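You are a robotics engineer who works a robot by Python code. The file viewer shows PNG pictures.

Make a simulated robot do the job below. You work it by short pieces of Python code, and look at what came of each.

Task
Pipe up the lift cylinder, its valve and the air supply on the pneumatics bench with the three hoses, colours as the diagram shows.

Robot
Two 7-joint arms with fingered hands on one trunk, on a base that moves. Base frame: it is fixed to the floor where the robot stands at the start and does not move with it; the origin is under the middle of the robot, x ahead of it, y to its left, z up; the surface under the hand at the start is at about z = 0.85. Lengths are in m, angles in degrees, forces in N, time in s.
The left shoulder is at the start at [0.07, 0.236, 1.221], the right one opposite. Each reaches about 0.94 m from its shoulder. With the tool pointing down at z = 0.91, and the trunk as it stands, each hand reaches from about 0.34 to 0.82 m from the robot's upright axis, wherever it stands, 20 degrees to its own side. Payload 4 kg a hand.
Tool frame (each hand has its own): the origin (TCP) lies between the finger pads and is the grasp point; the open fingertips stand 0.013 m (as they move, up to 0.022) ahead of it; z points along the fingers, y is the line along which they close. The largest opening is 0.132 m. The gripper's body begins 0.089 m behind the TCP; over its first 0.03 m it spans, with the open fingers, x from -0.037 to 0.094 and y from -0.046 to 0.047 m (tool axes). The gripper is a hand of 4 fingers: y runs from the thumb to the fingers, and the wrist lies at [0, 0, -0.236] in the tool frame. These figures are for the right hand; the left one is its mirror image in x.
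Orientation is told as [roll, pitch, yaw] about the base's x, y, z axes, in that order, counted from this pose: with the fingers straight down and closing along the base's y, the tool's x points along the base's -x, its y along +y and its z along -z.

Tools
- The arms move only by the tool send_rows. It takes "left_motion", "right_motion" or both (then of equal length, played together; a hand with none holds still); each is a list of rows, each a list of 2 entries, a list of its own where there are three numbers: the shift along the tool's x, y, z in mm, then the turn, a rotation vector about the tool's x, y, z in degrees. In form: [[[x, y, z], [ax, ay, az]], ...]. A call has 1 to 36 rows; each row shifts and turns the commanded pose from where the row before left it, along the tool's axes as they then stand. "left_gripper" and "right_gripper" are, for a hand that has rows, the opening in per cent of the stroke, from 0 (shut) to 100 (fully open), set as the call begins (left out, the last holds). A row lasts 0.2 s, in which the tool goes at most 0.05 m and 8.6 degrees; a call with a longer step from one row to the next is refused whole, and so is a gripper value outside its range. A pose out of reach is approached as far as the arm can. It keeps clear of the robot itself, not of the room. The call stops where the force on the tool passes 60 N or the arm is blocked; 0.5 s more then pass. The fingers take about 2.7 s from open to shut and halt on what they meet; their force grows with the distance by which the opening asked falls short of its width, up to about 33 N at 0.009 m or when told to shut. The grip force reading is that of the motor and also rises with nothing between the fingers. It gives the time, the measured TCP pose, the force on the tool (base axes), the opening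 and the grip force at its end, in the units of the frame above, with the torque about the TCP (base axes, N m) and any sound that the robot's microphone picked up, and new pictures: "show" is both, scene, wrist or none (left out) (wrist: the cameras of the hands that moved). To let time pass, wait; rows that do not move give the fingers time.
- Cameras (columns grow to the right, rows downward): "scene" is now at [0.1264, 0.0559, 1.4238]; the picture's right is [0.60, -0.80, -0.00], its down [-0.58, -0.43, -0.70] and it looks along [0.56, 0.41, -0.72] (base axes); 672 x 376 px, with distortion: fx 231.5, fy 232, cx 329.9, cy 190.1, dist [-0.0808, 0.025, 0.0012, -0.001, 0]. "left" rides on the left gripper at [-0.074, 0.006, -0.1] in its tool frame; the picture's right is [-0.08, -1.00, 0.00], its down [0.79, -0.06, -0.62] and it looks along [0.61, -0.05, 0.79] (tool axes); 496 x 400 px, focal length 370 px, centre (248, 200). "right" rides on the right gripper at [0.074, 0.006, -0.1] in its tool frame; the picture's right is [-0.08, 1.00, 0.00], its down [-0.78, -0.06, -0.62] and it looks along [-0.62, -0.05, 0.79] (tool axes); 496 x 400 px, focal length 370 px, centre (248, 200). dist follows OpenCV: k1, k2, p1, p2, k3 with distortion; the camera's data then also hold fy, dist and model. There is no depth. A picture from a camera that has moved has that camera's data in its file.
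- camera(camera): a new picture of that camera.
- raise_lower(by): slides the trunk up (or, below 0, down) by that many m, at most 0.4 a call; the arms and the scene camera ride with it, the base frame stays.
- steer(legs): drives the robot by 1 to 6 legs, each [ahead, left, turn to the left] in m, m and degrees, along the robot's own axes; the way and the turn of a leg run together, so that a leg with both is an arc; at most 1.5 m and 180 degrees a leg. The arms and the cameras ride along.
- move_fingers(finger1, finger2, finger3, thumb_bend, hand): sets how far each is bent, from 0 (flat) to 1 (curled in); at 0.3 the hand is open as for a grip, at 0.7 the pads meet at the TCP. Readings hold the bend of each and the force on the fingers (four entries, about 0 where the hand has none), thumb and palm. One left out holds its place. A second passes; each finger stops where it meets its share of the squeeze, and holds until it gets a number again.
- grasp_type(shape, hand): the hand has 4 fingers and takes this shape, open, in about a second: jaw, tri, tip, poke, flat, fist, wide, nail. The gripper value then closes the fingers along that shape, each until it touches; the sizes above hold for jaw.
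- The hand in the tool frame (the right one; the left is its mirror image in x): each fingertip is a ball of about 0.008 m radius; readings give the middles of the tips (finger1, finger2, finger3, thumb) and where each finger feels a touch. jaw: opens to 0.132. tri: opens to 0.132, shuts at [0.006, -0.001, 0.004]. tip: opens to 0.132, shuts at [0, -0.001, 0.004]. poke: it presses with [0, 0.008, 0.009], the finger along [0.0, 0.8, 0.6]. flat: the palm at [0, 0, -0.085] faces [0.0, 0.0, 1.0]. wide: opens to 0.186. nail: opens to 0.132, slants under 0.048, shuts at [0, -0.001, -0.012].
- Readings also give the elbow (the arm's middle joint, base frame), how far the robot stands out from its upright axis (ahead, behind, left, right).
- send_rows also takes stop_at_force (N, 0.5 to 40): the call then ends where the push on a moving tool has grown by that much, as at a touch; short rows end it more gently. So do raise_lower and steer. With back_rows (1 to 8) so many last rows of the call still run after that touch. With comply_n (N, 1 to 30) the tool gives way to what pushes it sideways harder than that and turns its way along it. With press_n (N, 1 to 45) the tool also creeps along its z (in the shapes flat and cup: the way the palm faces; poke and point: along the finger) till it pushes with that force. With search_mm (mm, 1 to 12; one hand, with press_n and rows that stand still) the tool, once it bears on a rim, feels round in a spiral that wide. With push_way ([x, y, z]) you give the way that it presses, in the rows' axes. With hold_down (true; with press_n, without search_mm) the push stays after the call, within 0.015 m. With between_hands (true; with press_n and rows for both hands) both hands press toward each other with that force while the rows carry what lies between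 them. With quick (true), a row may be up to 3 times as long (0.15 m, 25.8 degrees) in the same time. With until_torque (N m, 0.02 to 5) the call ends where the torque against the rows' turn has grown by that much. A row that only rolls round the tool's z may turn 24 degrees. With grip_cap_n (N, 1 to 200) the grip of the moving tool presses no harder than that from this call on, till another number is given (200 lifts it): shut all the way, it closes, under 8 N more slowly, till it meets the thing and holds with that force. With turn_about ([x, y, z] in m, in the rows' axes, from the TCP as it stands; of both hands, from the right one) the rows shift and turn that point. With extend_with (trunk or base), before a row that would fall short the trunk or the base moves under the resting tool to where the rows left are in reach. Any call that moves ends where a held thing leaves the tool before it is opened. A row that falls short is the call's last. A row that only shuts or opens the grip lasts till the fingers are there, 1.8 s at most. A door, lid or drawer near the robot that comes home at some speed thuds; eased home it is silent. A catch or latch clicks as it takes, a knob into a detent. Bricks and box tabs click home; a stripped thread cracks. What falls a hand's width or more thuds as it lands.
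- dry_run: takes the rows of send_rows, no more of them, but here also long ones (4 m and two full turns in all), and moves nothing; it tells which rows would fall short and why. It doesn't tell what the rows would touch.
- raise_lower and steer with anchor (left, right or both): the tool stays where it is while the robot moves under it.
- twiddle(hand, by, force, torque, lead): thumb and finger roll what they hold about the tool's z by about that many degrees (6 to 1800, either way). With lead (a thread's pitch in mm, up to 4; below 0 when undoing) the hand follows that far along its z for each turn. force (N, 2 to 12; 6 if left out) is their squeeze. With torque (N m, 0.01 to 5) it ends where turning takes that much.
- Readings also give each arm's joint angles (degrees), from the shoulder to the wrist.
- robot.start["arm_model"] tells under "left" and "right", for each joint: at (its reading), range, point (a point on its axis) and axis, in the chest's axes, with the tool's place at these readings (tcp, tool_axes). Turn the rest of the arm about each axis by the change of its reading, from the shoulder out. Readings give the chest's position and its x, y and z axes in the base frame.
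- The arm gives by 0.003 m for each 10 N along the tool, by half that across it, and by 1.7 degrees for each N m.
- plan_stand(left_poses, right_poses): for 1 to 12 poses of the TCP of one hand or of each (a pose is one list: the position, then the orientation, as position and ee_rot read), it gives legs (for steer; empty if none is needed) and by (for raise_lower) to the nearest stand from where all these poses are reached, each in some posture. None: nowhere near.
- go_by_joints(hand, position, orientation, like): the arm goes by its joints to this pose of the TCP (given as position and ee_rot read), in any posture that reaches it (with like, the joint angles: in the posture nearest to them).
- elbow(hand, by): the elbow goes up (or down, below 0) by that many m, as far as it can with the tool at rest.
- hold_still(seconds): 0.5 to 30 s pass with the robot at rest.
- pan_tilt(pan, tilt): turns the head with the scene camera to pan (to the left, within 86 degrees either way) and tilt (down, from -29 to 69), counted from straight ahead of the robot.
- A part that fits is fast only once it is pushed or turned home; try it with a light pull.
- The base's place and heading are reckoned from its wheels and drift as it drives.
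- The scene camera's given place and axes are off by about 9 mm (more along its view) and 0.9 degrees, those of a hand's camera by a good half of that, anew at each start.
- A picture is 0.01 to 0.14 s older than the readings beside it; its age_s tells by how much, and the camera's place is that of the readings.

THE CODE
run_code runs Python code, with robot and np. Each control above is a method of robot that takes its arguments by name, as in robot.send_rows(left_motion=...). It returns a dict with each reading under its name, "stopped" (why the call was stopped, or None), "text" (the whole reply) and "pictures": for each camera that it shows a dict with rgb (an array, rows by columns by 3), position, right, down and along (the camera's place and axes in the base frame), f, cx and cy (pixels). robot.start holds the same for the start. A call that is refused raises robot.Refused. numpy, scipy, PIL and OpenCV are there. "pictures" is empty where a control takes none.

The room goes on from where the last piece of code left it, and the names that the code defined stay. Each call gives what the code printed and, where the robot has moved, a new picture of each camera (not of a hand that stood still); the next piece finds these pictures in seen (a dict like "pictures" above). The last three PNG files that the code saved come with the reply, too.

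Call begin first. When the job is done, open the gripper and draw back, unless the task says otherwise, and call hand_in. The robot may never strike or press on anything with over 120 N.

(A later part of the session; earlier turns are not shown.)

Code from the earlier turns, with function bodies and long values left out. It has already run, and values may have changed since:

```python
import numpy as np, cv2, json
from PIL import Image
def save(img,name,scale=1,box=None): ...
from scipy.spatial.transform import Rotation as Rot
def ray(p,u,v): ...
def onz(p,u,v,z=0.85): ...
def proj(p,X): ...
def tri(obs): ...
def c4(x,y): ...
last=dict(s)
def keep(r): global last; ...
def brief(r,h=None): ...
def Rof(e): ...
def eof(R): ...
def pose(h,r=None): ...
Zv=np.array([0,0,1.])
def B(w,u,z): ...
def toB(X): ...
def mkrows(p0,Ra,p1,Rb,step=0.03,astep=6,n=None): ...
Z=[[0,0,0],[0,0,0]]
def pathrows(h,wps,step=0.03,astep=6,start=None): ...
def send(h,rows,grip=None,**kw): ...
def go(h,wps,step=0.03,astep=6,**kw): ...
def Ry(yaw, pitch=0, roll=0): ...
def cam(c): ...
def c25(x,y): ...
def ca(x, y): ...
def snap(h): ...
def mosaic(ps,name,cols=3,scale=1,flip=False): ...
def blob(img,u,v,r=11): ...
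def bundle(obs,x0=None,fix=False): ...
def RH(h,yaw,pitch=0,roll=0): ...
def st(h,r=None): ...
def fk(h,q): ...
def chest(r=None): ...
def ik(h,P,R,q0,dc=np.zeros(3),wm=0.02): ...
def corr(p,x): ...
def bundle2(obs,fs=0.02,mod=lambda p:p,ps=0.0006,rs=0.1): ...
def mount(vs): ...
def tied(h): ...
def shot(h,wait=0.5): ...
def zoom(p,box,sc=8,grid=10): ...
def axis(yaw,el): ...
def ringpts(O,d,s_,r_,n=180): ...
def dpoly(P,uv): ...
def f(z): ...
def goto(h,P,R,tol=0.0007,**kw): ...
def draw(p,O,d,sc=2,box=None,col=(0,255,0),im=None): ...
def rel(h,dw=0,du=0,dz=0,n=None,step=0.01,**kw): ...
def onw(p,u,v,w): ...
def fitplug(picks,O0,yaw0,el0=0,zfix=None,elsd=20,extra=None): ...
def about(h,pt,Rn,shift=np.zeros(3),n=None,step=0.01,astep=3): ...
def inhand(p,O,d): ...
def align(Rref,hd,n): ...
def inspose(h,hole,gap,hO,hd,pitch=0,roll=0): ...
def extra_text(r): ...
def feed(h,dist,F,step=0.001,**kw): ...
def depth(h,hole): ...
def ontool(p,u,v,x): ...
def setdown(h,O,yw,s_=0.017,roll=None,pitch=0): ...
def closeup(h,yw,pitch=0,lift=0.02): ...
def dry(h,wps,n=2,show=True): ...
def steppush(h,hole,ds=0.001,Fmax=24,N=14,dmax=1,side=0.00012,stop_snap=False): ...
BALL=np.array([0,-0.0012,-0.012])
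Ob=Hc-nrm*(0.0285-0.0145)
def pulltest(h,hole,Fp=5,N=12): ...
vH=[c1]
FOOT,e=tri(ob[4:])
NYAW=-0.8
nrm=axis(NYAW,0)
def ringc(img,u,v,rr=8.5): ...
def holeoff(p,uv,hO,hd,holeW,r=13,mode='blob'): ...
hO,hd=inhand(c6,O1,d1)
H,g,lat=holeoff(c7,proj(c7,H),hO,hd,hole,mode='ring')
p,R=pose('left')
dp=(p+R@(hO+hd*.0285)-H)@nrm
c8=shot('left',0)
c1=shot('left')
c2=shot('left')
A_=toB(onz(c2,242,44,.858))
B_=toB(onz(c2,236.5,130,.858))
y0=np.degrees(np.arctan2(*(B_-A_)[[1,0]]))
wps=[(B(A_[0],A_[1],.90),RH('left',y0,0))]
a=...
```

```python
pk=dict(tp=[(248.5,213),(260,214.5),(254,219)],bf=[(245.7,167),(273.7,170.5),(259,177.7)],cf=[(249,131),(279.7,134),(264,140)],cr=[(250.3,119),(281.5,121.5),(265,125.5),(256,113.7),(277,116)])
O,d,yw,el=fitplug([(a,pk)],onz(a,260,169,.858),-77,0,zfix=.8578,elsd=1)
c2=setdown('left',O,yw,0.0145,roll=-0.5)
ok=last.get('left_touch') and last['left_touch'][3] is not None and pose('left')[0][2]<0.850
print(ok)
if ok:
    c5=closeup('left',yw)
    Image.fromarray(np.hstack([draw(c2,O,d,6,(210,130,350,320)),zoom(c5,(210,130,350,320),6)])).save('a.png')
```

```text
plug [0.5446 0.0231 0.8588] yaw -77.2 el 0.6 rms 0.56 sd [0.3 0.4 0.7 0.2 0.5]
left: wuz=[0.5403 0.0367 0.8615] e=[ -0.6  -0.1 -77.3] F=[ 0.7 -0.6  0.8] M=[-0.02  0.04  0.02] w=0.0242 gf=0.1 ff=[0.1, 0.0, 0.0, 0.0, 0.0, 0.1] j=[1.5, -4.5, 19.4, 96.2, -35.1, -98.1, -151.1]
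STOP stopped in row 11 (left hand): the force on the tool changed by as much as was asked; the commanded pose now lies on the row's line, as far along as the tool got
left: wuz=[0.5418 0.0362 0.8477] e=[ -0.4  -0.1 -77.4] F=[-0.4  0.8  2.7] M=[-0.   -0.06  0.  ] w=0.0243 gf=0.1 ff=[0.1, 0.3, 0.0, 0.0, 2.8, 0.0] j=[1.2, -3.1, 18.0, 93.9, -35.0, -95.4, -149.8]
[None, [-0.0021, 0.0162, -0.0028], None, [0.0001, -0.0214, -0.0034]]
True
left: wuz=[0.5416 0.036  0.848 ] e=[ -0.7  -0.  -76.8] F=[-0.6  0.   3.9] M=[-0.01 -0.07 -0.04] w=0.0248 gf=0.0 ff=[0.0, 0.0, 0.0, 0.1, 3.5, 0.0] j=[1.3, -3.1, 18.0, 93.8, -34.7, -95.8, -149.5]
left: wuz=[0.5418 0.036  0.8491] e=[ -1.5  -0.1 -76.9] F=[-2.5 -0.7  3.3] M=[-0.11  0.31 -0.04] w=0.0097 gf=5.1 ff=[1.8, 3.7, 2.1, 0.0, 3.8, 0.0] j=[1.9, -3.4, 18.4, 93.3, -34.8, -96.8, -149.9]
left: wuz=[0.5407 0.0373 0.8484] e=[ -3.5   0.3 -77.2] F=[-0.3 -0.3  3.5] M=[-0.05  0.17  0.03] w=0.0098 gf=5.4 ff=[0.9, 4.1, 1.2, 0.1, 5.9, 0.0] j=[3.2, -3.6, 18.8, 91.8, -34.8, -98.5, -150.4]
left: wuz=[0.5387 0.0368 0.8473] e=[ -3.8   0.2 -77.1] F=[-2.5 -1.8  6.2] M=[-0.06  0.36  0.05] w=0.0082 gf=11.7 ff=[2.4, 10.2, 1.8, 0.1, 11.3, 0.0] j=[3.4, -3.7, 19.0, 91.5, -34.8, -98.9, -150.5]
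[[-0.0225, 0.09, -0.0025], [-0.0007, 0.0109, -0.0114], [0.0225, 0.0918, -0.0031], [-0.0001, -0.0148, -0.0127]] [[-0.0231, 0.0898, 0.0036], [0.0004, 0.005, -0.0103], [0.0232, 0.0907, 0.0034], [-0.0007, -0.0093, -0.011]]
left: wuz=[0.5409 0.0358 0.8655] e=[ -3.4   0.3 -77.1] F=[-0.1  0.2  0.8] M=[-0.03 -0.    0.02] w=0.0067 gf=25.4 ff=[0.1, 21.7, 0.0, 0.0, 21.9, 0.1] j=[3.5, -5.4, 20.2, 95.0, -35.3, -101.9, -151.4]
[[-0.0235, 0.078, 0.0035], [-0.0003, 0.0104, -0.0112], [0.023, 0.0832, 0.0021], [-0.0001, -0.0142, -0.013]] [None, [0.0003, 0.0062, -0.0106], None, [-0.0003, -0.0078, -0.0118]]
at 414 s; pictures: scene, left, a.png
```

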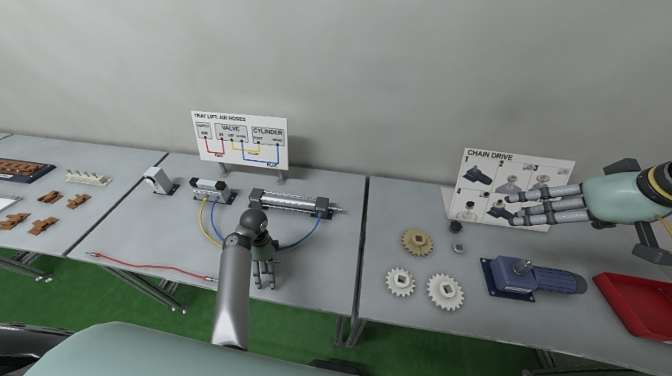

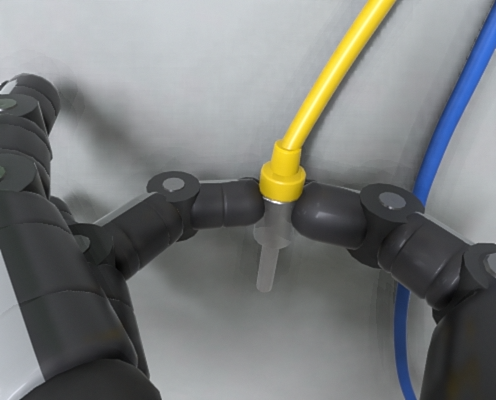

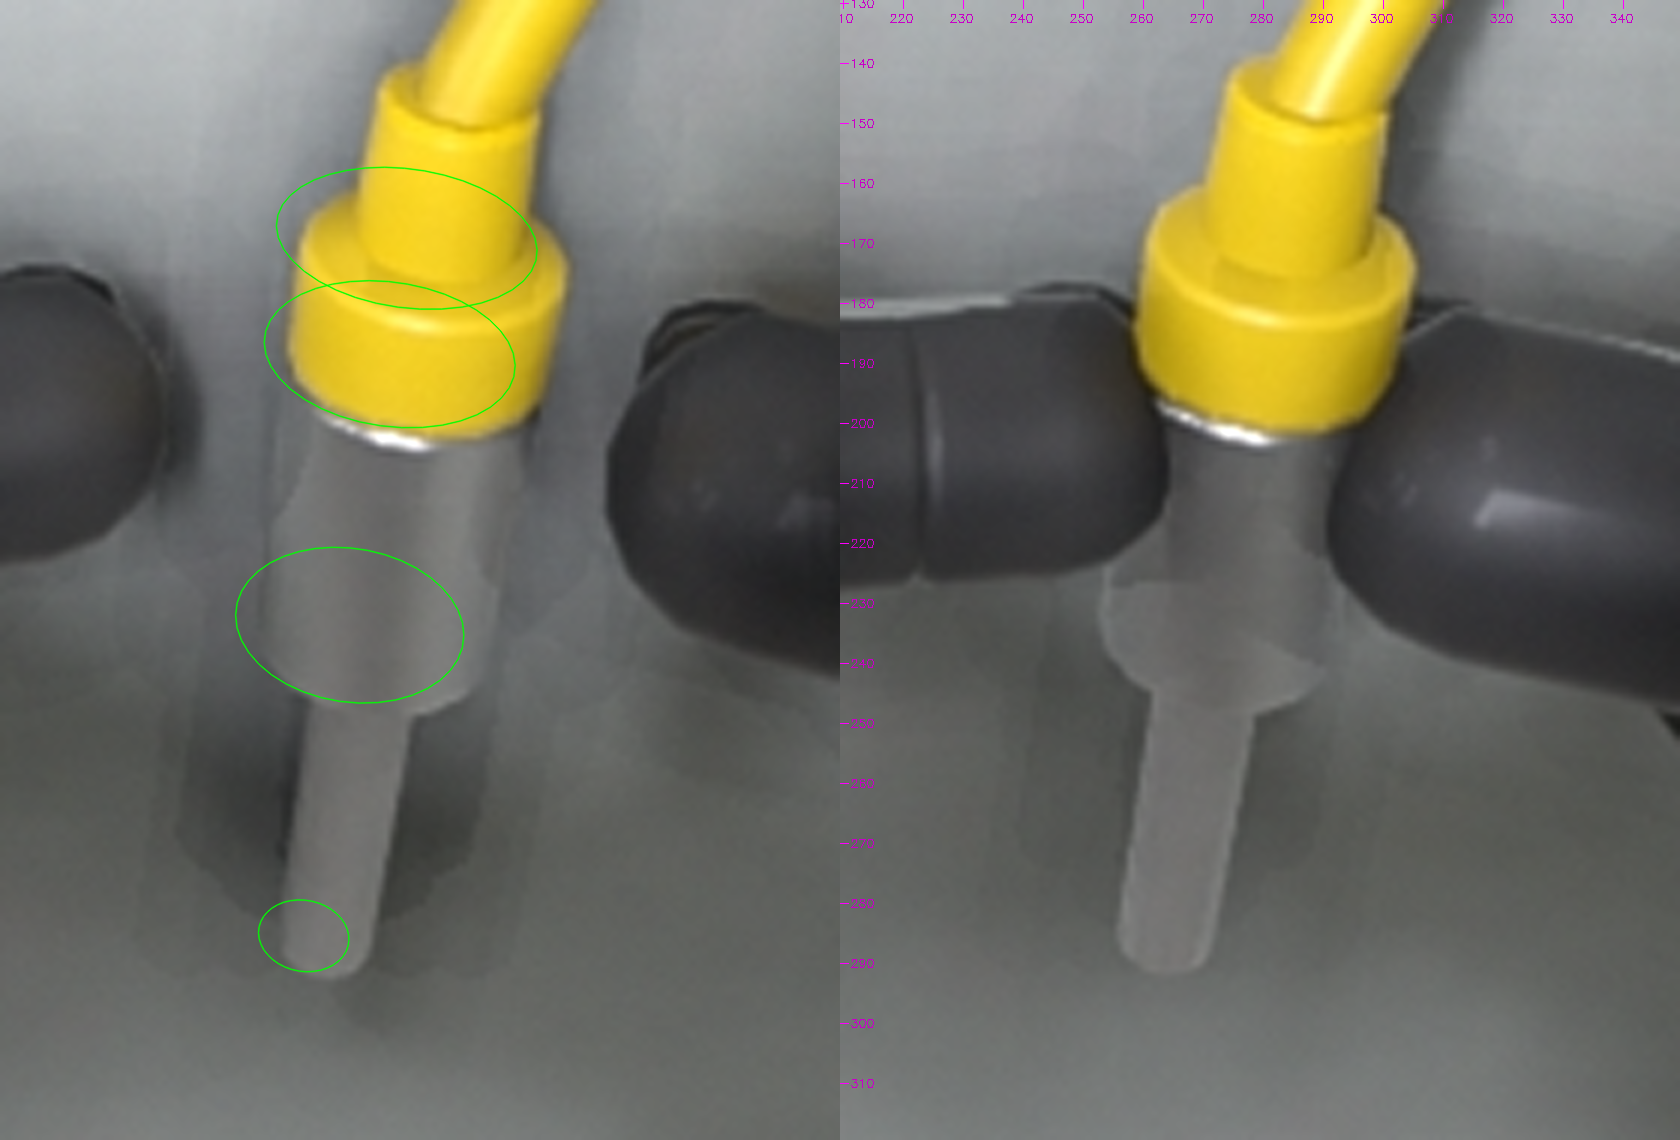

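```python
pk=dict(tp=[(255.7,284.5),(271.3,286),(263.5,291.5)],bf=[(252.8,232),(290.7,238),(272,248),(259,242.5),(285,246.3)],cf=[(281,201.7),(266,197.5),(293,200.5)],cr=[(260.3,171),(305,174.5),(282,183.7),(265,163.5),(301,167.5),(268,179.5),(297,181.5)])
O1,d1,yw1,el=fitplug([(c5,pk)],O+[0,0,.02],yw,0,elsd=10)
hO,hd=inhand(c5,O1,d1);print(hO,hd)
hole=FOOT
P,R=inspose('left',hole,0.03,hO,hd,0,-3.4)
wps=[(B(.545,.045,.895),RH('left',-72,0,-3.4)),(B(.59,.10,.897),RH('left',-45,0,-3.4)),(B(.655,.155,.893),RH('left',-12,0,-3.4))]
if dry('left',wps,3):
    r=go('left',wps,step=.012,astep=4);st('left')
    r=keep(robot.raise_lower(by=-0.08,anchor='left'));print(r['stopped']);st('left')
    if dry('left',[(P,R),(P+nrm*.047,R)],4):
        r=go('left',[(P,R)],step=.012,astep=4);st('left')
c6=shot('left');st('left')
Image.fromarray(zoom(c6,(200,130,360,370),5)).save('a.png')
```

```text
plug [0.5459 0.0224 0.876 ] yaw -77.2 el -0.2 rms 0.58 sd [0.3 0.4 0.5 0.2 0.4]
[ 0.0142 -0.0014 -0.0107] [ 1.      0.0019 -0.0011]
every row is in reach
left: wuz=[0.6559 0.1543 0.8914] e=[ -3.3  -0.3 -12.3] F=[-0.2  0.6 -1. ] M=[ 0.01 -0.02 -0.03] w=0.0067 gf=25.5 ff=[0.1, 21.8, 0.0, 0.0, 21.8, 0.0] j=[23.0, 6.2, 24.1, 71.5, -9.8, -96.7, -116.4]
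None
left: wuz=[0.6561 0.1561 0.8936] e=[ -3.3  -0.3 -12.3] F=[1.3 0.5 0.3] M=[-0.    0.04  0.01] w=0.0066 gf=24.8 ff=[0.1, 21.6, 0.0, 0.1, 21.7, 0.1] j=[24.8, 5.3, 24.7, 82.2, -8.9, -108.8, -117.7]
every row is in reach
left: wuz=[0.7047 0.17   0.8847] e=[-3.4  0.6 -0.5] F=[ 0.5 -0.  -0.8] M=[ 0.01  0.01 -0.03] w=0.0066 gf=24.8 ff=[0.0, 21.8, 0.0, 0.0, 21.7, 0.0] j=[32.8, 9.4, 21.0, 66.9, -4.0, -102.5, -108.5]
left: wuz=[0.7043 0.1696 0.8847] e=[-3.4  0.5 -0.5] F=[ 0.4 -0.2  0. ] M=[ 0.03 -0.04 -0.01] w=0.0066 gf=25.1 ff=[0.0, 21.7, 0.0, 0.1, 21.7, 0.0] j=[32.7, 9.3, 21.0, 67.1, -4.0, -102.4, -108.5]
at 422 s; pictures: scene, right, left, a.png
```

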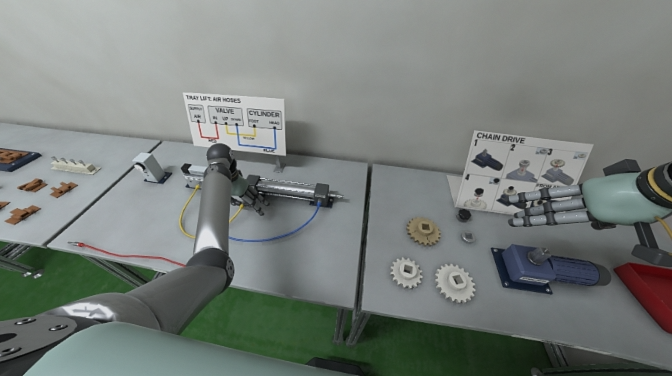

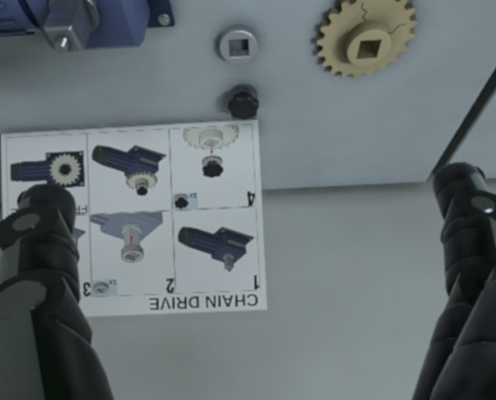

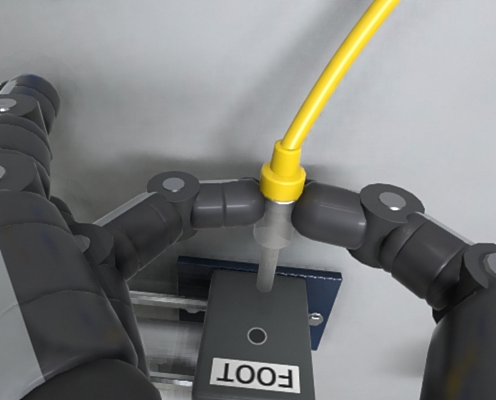

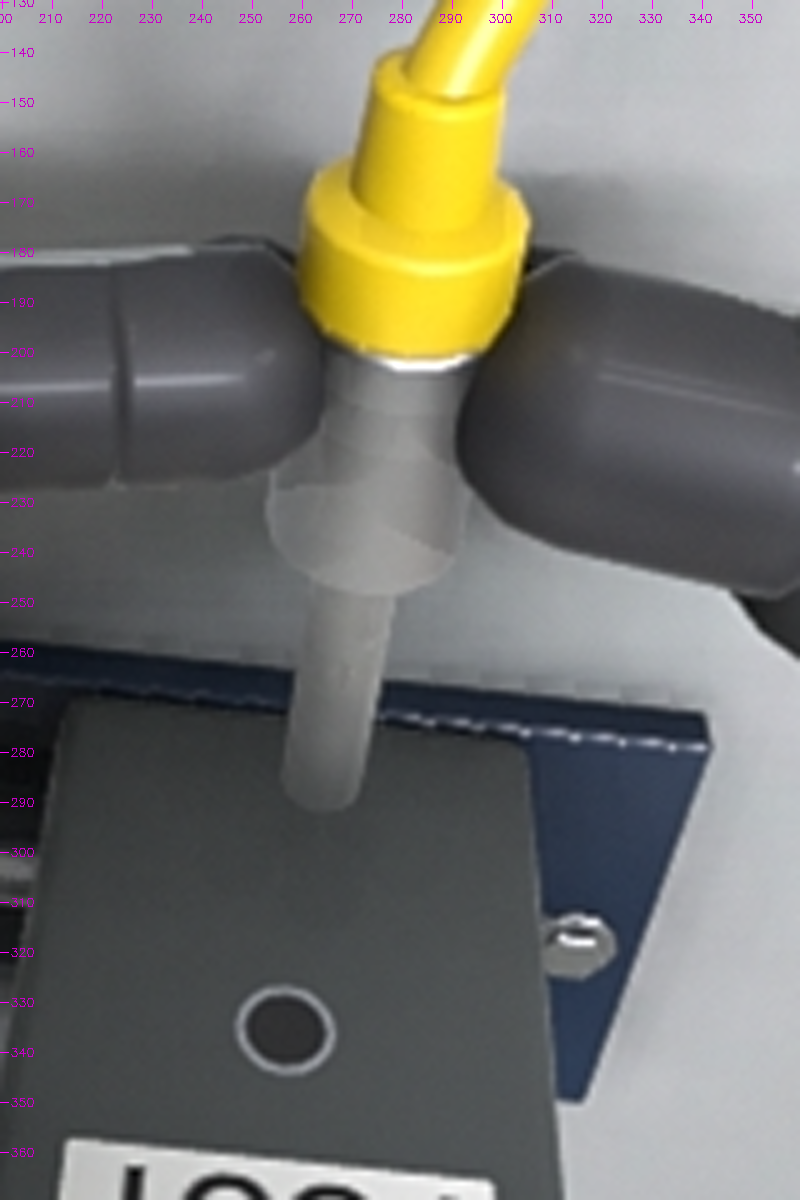

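```python
H,g,lat=holeoff(c6,(256.7,335.6),hO,hd,hole,mode='ring')
p,R=pose('left');Rn=align(R,hd,nrm)
r=send('left',about('left',hO+hd*.0285,Rn,lat+nrm*(g-0.013),step=.005,astep=1.5));c7=shot('left');st('left')
H,g,lat=holeoff(c7,proj(c7,H),hO,hd,hole,mode='ring')
if np.linalg.norm(lat)>0.0005:
    p,R=pose('left');r=send('left',mkrows(p,R,p+lat*.9+nrm*.001,R,n=2));c7=shot('left');st('left')
    H,g,lat=holeoff(c7,proj(c7,H),hO,hd,hole,mode='ring')
if np.linalg.norm(lat)<0.0008:
    r=feed('left',g+0.013,4,step=.0015);depth('left',H)
c8=shot('left',0)
Image.fromarray(np.hstack([draw(c,c['tp']+c['tR']@hO,c['tR']@hd,5,(200,150,360,350)) for c in(c7,c8)])).save('a.png')
```

```text
blob [256.6 335.6  18.2] hole [0.7786 0.1713 0.8969] gap 31.4 lat u,z [0.4684 1.9265] dir [-0.6058 -0.4296]
left: wuz=[0.7247 0.1696 0.8851] e=[-3.2  0.3 -0.6] F=[-0.8 -0.9 -0.8] M=[ 0.01 -0.   -0.01] w=0.0066 gf=25.2 ff=[0.0, 21.7, 0.0, 0.0, 21.7, 0.0] j=[36.0, 10.2, 19.9, 61.8, -4.0, -100.1, -107.8]
blob [260.8 306.   19.3] hole [0.7786 0.1711 0.8967] gap 11.1 lat u,z [0.1441 1.1695] dir [-0.706 -0.23 ]
left: wuz=[0.725  0.1696 0.8855] e=[-3.2  0.3 -0.6] F=[ 0.7 -0.5  0. ] M=[ 0.01  0.03 -0.03] w=0.0066 gf=24.6 ff=[0.0, 21.6, 0.0, 0.1, 21.8, 0.0] j=[36.3, 10.2, 19.8, 61.4, -4.0, -100.0, -107.7]
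blob [261.5 302.9  19.4] hole [0.7786 0.1713 0.8958] gap 10.8 lat u,z [ 0.3444 -0.1484] dir [-0.706 -0.23 ]
left: wuz=[0.7466 0.1694 0.8854] e=[-3.2  0.3 -0.6] F=[-3.3 -0.1  0.6] M=[-0.   -0.01  0.03] w=0.0066 gf=24.9 ff=[0.1, 21.9, 0.0, 0.0, 21.9, 0.0] j=[40.9, 11.4, 18.1, 53.4, -4.0, -96.7, -106.9]
tip past face 10.8 mm lat [-0.4357  0.0484]
at 429 s; pictures: scene, left, a.png
```

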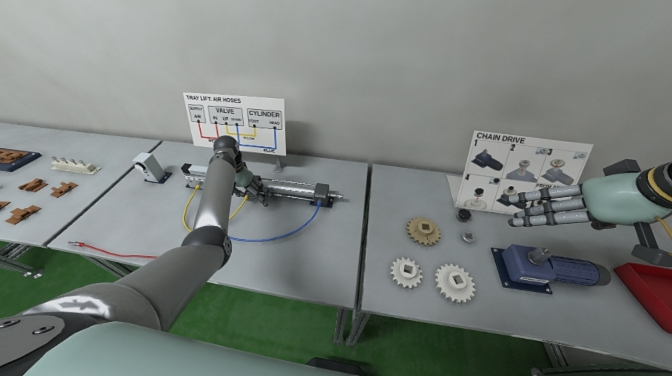

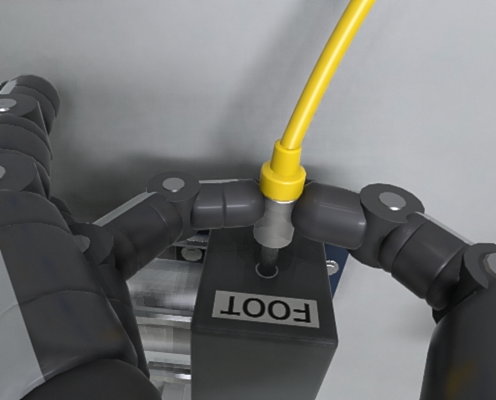

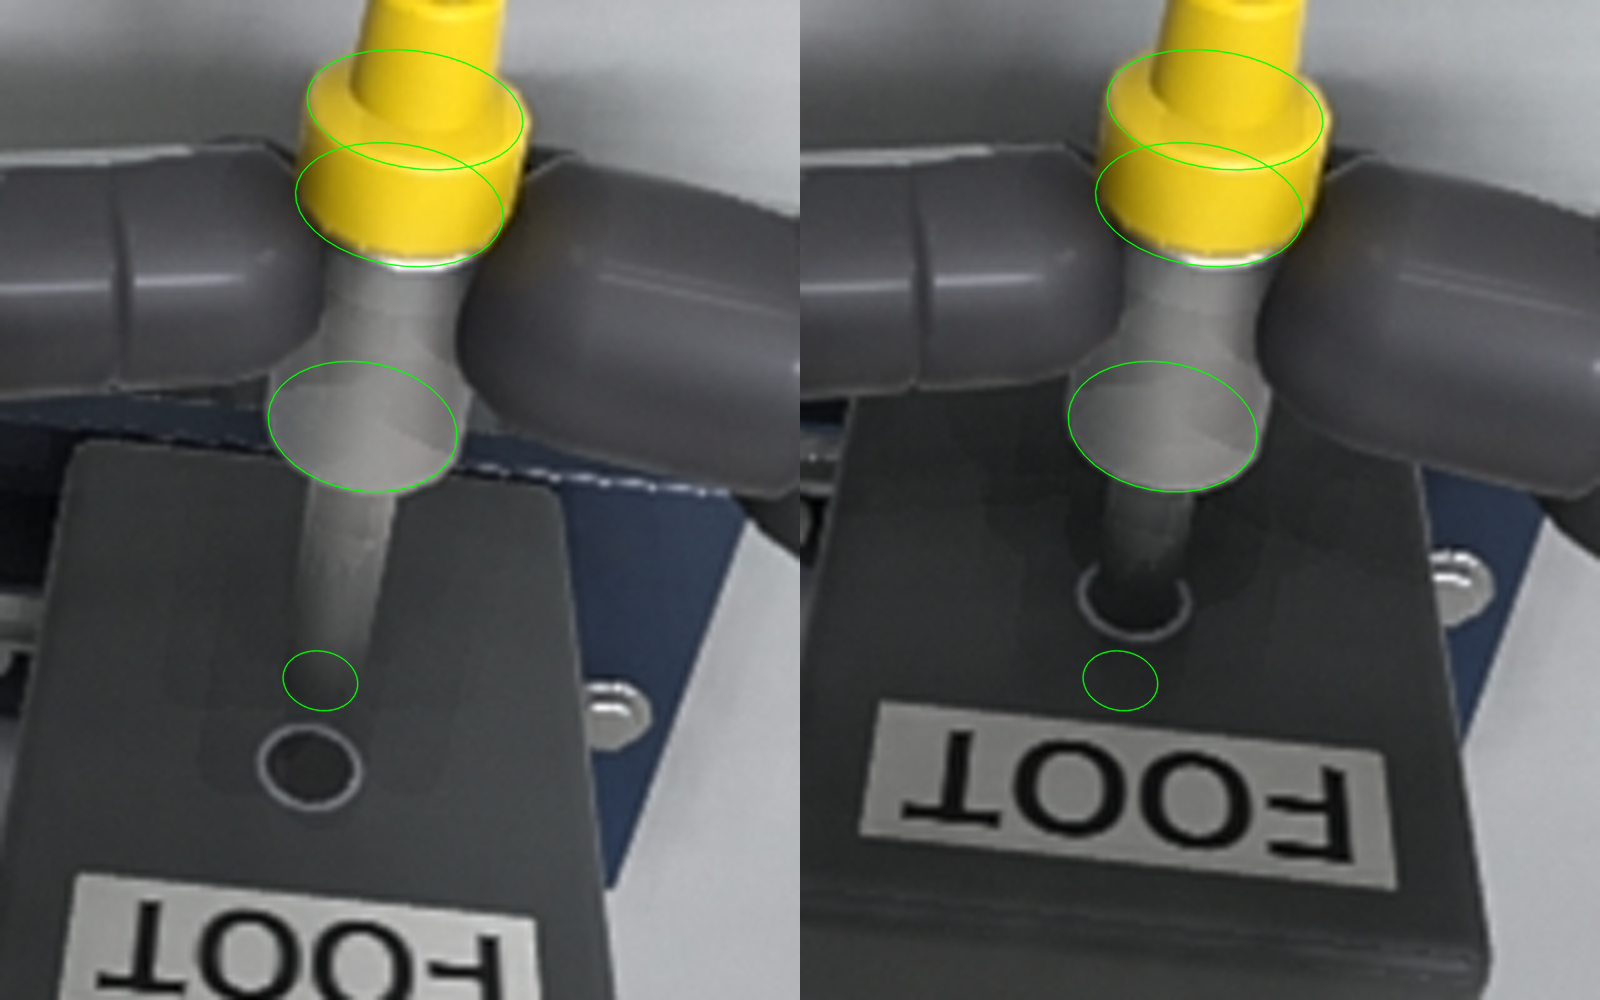

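```python
steppush('left',H,0.0013,14,10,dmax=.0138)
def regrip(h,Hc,pitch,roll,sback=0.035):
    global Ob
    p,R=pose(h);dp=(p+R@(hO+hd*.0285)-Hc)@nrm
    r=send(h,mkrows(p,R,p-nrm*.002,R,n=2)+[Z]*2)
    r=send(h,[Z]*7,grip=19);st(h)
    Ob=Hc-nrm*(0.0285-dp+0.0007)
    Rt=Rot.from_rotvec(nrm*np.radians(roll)).as_matrix()@RH(h,NYAW,pitch,0)
    tgt=Ob-nrm*sback-Zv*0.0005
    if not dry(h,[(tgt-Rt@BALL,Rt),(tgt-Rt@BALL+nrm*.022,Rt)],4): return None
    p,R=pose(h);r=send(h,about(h,BALL,R,-nrm*0.013,step=.004),stop_at_force=3)
    p,R=pose(h);X=p+R@BALL
    r=send(h,about(h,BALL,Rt,tgt-X,step=.003,astep=2.5),stop_at_force=3);st(h)
    return shot(h)
Hc=H.copy()
c8=regrip('left',Hc,-20,-25)
if c8: Image.fromarray(np.hstack([zoom(c8,(200,130,360,330),5),draw(c8,Ob,nrm,5,(200,130,360,330))])).save('a.png')
```

```text
depth 12.5 F [-5.4  0.  -0.1] M [ 0.01 -0.09  0.02] [0.1, 21.8, 0.1, 0.0, 22.1, 0.0] 0.0066
depth 14.3 F [-3.7  0.4  0.1] M [ 0.   -0.07  0.  ] [0.0, 21.8, 0.0, 0.0, 21.9, 0.0] 0.0066
left: wuz=[0.7494 0.1694 0.8865] e=[-3.2  0.3 -0.6] F=[ 0.3 -0.7  0.5] M=[-0.   -0.02  0.02] w=0.0256 gf=0.1 ff=[0.1, 0.0, 0.0, 0.0, 0.0, 0.0] j=[41.2, 11.4, 18.0, 53.1, -4.1, -96.6, -106.8]
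every row is in reach
left: wuz=[0.7335 0.1664 0.8854] e=[-26.8 -18.5   7.8] F=[-0.3  0.6  0.3] M=[ 0.01 -0.02 -0.01] w=0.0256 gf=0.1 ff=[0.0, 0.0, 0.0, 0.0, 0.1, 0.1] j=[39.9, -0.7, 57.7, 67.3, -11.4, -96.1, -123.4]
at 439 s; pictures: scene, left, a.png
```

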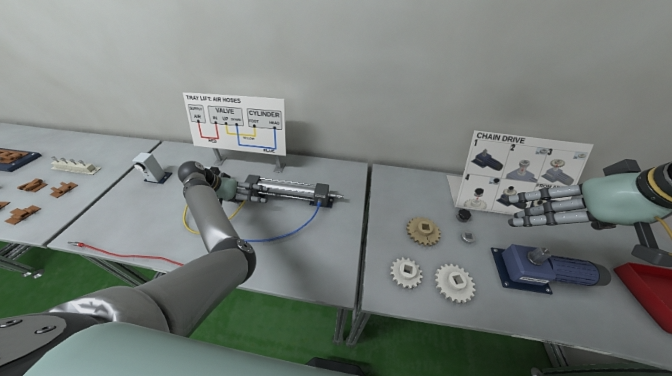

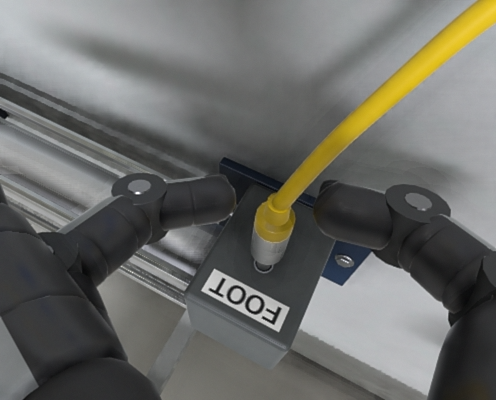

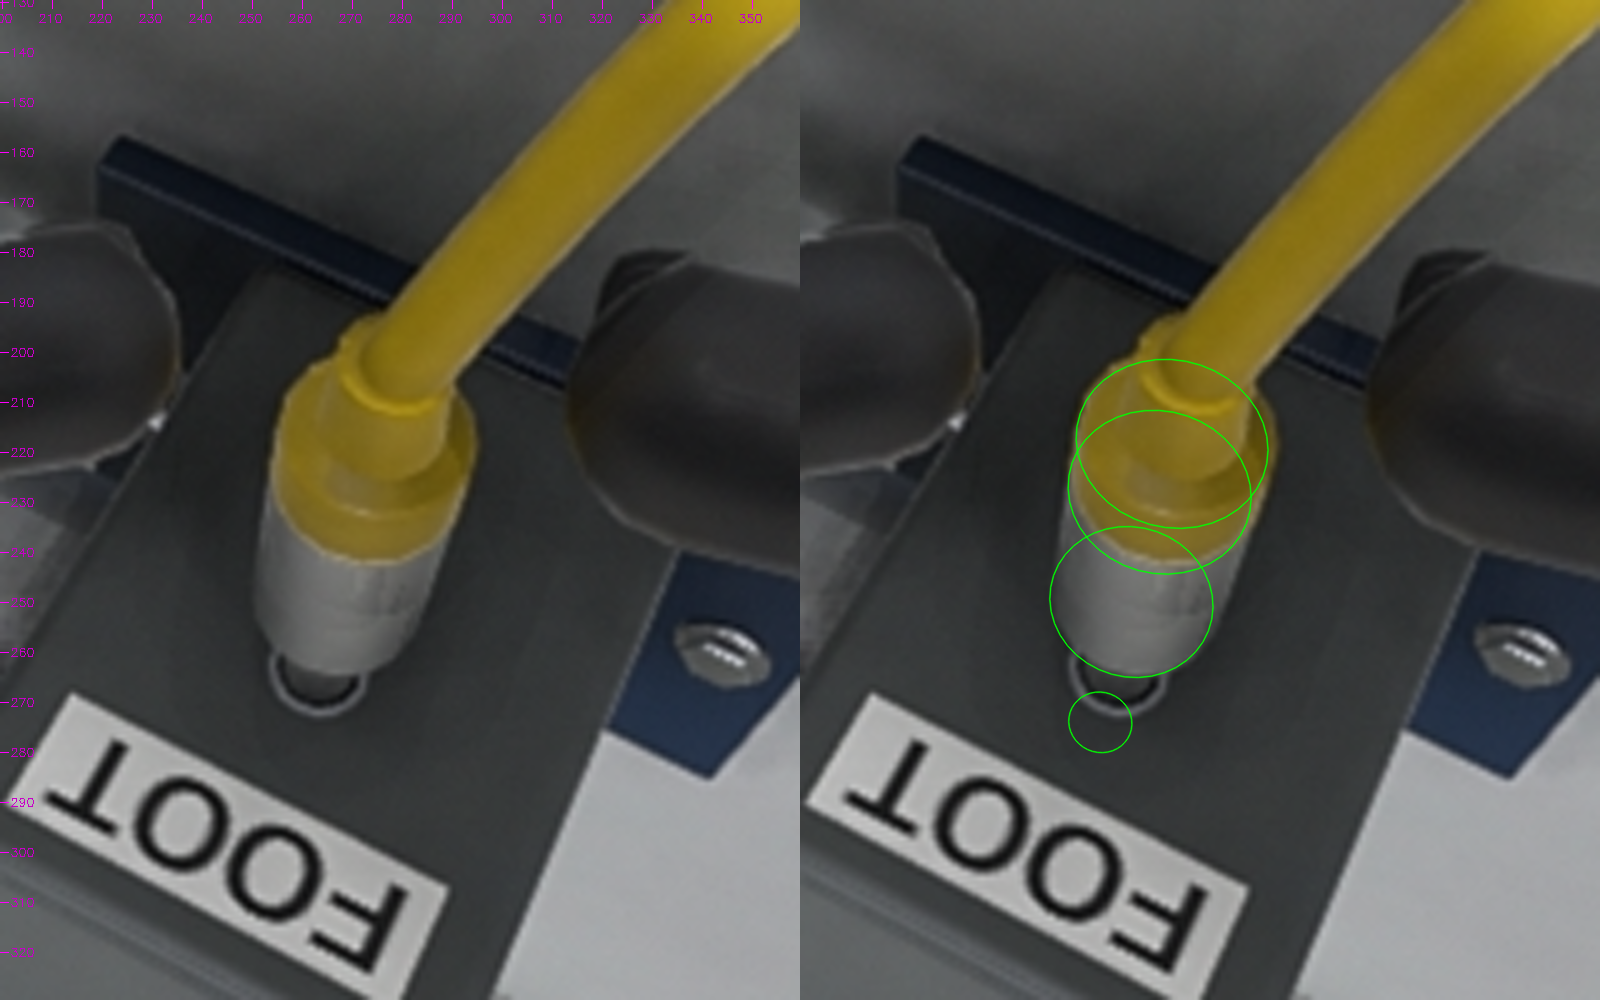

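```python
def sleevepush(h,Hc,Fmax=22):
    global hO,hd
    r=send(h,[Z]*9,grip=0,grip_cap_n=6);st(h)
    r=send(h,[Z]*5,grip=0,grip_cap_n=33);st(h);print(r[h+'_fingertips'],r.get(h+'_touch'))
    c=shot(h,0);hO,hd=inhand(c,Ob,nrm)
    steppush(h,Hc,0.0015,Fmax,26,dmax=.035)
    return c,shot(h,0)
p,R=pose('left');r=send('left',mkrows(p,R,p+nrm*.001+R@np.array([0,-.0006,.0005]),R,n=2)+[Z])
ca_,cb_=sleevepush('left',Hc);print(last.get('left_touch'));st('left')
Image.fromarray(np.hstack([zoom(c,(200,130,360,330),5) for c in(ca_,cb_)])).save('a.png')
```

```text
left: wuz=[0.7336 0.1676 0.8859] e=[-26.7 -18.6   7.7] F=[0.  0.1 0.3] M=[ 0.   -0.03 -0.02] w=0.0027 gf=5.8 ff=[0.0, 4.8, 0.0, 0.0, 4.0, 0.0] j=[39.9, -0.5, 57.6, 67.0, -11.4, -96.0, -123.4]
left: wuz=[0.733  0.1663 0.8865] e=[-26.7 -18.3   7.8] F=[-1.8 -0.3  0.6] M=[-0.02  0.04  0.  ] w=0.0008 gf=32.9 ff=[0.0, 25.2, 0.1, 0.0, 28.6, 0.0] j=[40.0, -0.3, 57.5, 66.8, -11.4, -95.9, -123.3]
[[-0.0226, 0.0775, 0.0037], [-0.0001, 0.0073, -0.0111], [0.0228, 0.0868, -0.0004], [-0.0004, -0.0122, -0.0131]] [None, [0.0002, 0.0021, -0.0109], None, [0.0003, -0.0054, -0.0098]]
depth 14.3 F [-4.3 -0.2  0.1] M [ 0.02 -0.01 -0.02] [0.0, 25.4, 0.0, 0.0, 30.7, 0.0] 0.0008
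depth 16.0 F [-3.8  0.  -0.2] M [ 0.    0.01 -0.01] [0.0, 25.2, 0.0, 0.1, 30.9, 0.0] 0.0008
depth 16.3 F [-4.9 -0.3 -0.1] M [-0.03 -0.    0.02] [0.0, 25.5, 0.0, 0.0, 31.5, 0.1] 0.0008
depth 16.9 F [-7.6 -0.9  0.1] M [-0.02  0.    0.04] [0.0, 26.0, 0.0, 0.1, 33.0, 0.1] 0.0009
depth 17.5 F [-12.3  -1.5  -0.2] M [ 0.02 -0.04  0.07] [0.0, 26.9, 0.0, 0.0, 35.8, 0.0] 0.0009
depth 18.7 F [-13.6  -0.8  -0.1] M [-0.02 -0.03  0.07] [0.0, 26.6, 0.1, 0.0, 37.4, 0.1] 0.0009
depth 19.1 F [-16.1  -1.3  -0.2] M [-0.02 -0.05  0.13] [0.0, 27.6, 0.0, 0.0, 39.0, 0.0] 0.0009
depth 18.6 F [-18.6  -1.4   0.1] M [ 0.03 -0.04  0.17] [0.1, 28.1, 0.0, 0.0, 40.0, 0.0] 0.0011
depth 22.6 F [-15.3  -0.6  -0.1] M [ 0.   -0.03  0.08] [0.0, 27.5, 0.1, 0.0, 37.3, 0.0] 0.001
depth 23.7 F [-16.   -1.4  -0.1] M [ 0.06 -0.05  0.07] [0.0, 27.8, 0.0, 0.0, 38.1, 0.0] 0.001
depth 24.3 F [-15.7  -1.4   0.2] M [-0.02 -0.08  0.13] [0.0, 27.8, 0.0, 0.0, 38.5, 0.1] 0.001
depth 27.1 F [-13.6  -0.6  -0. ] M [ 0.05 -0.01  0.1 ] [0.0, 27.2, 0.0, 0.1, 37.2, 0.0] 0.0007
  >> heard: snap
depth 28.2 F [-13.9  -0.6   0.2] M [-0.01 -0.04  0.07] [0.0, 27.2, 0.0, 0.1, 37.1, 0.1] 0.0007
depth 29.9 F [-17.   -1.6   0.5] M [ 0.04 -0.07  0.08] [0.0, 28.2, 0.0, 0.0, 38.9, 0.0] 0.0005
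depth 29.9 F [-21.4  -1.5  -0. ] M [ 0.03 -0.05  0.16] [0.0, 28.4, 0.0, 0.0, 43.3, 0.0] 0.0006
depth 30.0 F [-25.2  -2.    0. ] M [ 0.01 -0.08  0.17] [0.0, 29.1, 0.0, 0.0, 45.6, 0.0] 0.0012
[None, [0.0008, 0.0031, -0.0116], None, [0.0032, -0.0049, -0.0075]]
left: wuz=[0.7495 0.1674 0.8851] e=[-26.8 -18.1   8.1] F=[-24.6  -1.4   0.6] M=[ 0.01 -0.08  0.17] w=0.0012 gf=33.2 ff=[0.0, 29.1, 0.0, 0.0, 45.6, 0.0] j=[41.7, 2.0, 55.6, 60.8, -10.7, -93.2, -121.9]
at 460 s; pictures: scene, left, a.png
```

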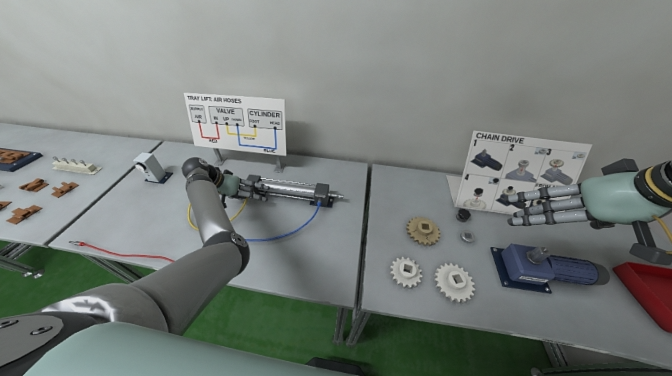

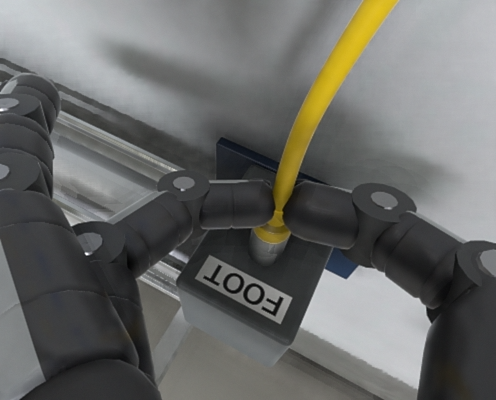

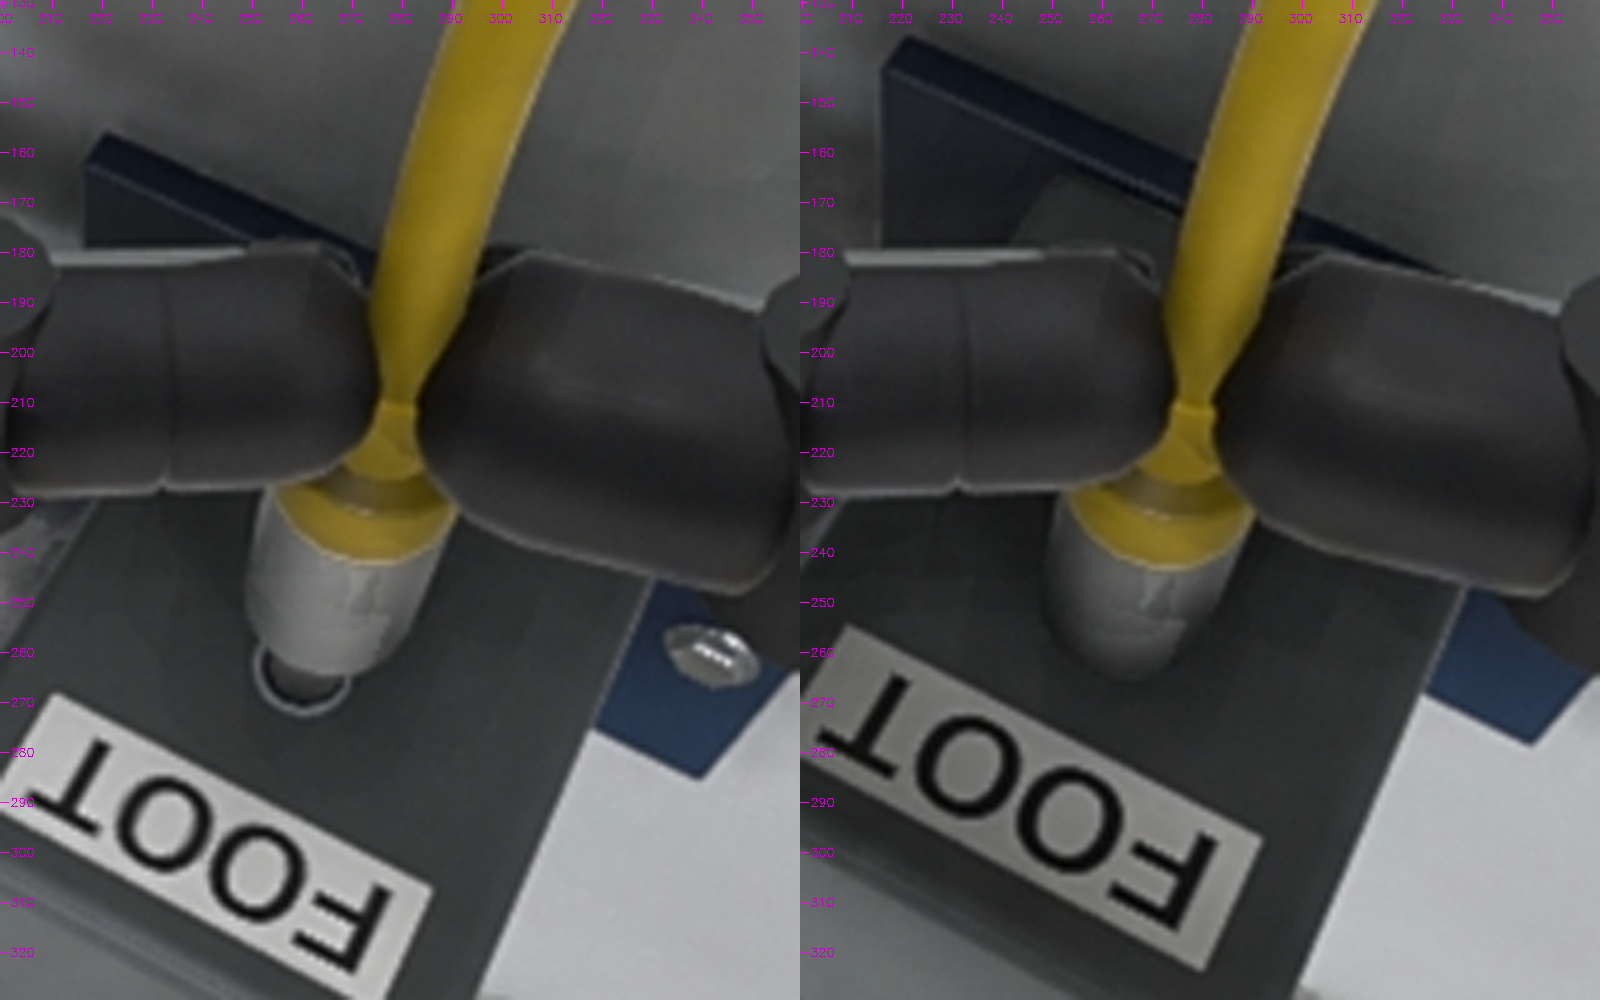

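```python
pulltest('left',Hc)
r=send('left',[Z]*8,grip=19);st('left')
p,R=pose('left');r=send('left',mkrows(p,R,p-nrm*.006+R@np.array([0,0,-.022]),R,.005),stop_at_force=3);st('left')
r=rel('left',dw=-.02,dz=.035);st('left')
r=keep(robot.raise_lower(by=0.10))
r=go('left',[(B(.72,.19,1.0),RH('left',0,-15))]);c1=shot('left');st('left')
r=go('left',[(B(.66,0.0,1.0),RH('left',0,-10))]);st('left')
r=keep(robot.pan_tilt(pan=0,tilt=47))
r=keep(robot.steer(legs=[[0.0,0.45,0]]));print(r['stopped'],r['robot x, y, heading'],toB([*r['robot x, y, heading'][:2],0]));st('left')
c2=shot('left');mosaic([c1,c2],'a.png',2,1.6,flip=True)
save(cam('scene')['rgb'],'b.png',4,(100,160,460,340))
```

```text
depth 30.0 F [-21.2  -0.4   0.3]
depth 29.9 F [-15.1   0.2   0.2]
depth 29.8 F [-9.6 -0.7 -0.1]
depth 28.5 F [-4.1  0.1 -0.3]
depth 28.4 F [-1.2 -0.8  0.1]
depth 28.3 F [-0.1 -1.5  0.8]
depth 27.9 F [ 1.9 -0.5  0.5]
depth 27.8 F [ 4.7 -0.4  2. ]
depth 27.8 F [5.6 0.1 1.3]
left: wuz=[0.7474 0.1674 0.8865] e=[-26.8 -18.4   7.7] F=[ 0.1 -0.2  0.1] M=[ 0.   -0.03 -0.03] w=0.0255 gf=0.1 ff=[0.0, 0.0, 0.0, 0.0, 0.0, 0.0] j=[41.3, 1.2, 56.3, 63.0, -11.4, -94.0, -122.2]
left: wuz=[0.7333 0.1761 0.9047] e=[-26.8 -18.4   7.7] F=[0.4 1.  0. ] M=[-0.02 -0.01  0.02] w=0.0255 gf=0.1 ff=[0.0, 0.0, 0.0, 0.0, 0.1, 0.1] j=[41.1, 0.2, 57.8, 68.2, -12.3, -98.4, -122.5]
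left: wuz=[0.7132 0.1746 0.9398] e=[-26.8 -18.4   7.7] F=[-0.4  0.5 -0.6] M=[ 0.04 -0.01  0.03] w=0.0255 gf=0.0 ff=[0.0, 0.0, 0.0, 0.0, 0.1, 0.0] j=[41.1, -2.5, 58.7, 77.5, -12.9, -105.6, -122.2]
left: wuz=[0.7203 0.1917 0.9984] e=[  0.2 -14.9  -0.2] F=[-0.1 -0.8  0.5] M=[-0.02  0.04  0.05] w=0.0255 gf=0.0 ff=[0.0, 0.0, 0.0, 0.0, 0.0, 0.0] j=[26.7, 6.1, 27.9, 79.2, -10.3, -92.4, -107.6]
left: wuz=[ 0.6623 -0.0024  1.0003] e=[ -0.3 -10.2   0.1] F=[-0.3  0.6  0.7] M=[-0.02 -0.01  0.  ] w=0.0255 gf=0.0 ff=[0.0, 0.0, 0.0, 0.1, 0.1, 0.1] j=[14.1, -1.2, 4.9, 98.6, -6.6, -102.3, -87.5]
None [0.0495, 0.2017, 12.0] [0.0943 0.1851 0.    ]
left: wuz=[0.6697 0.4301 1.0023] e=[ -0.4 -10.2  -0.2] F=[ 0.3 -0.7  0.2] M=[ 0.03 -0.04  0.  ] w=0.0255 gf=0.2 ff=[0.1, 0.1, 0.0, 0.0, 0.1, 0.0] j=[14.1, -1.3, 5.1, 98.6, -6.7, -102.3, -87.6]
at 484 s; pictures: scene, right, left, a.png, b.png
```

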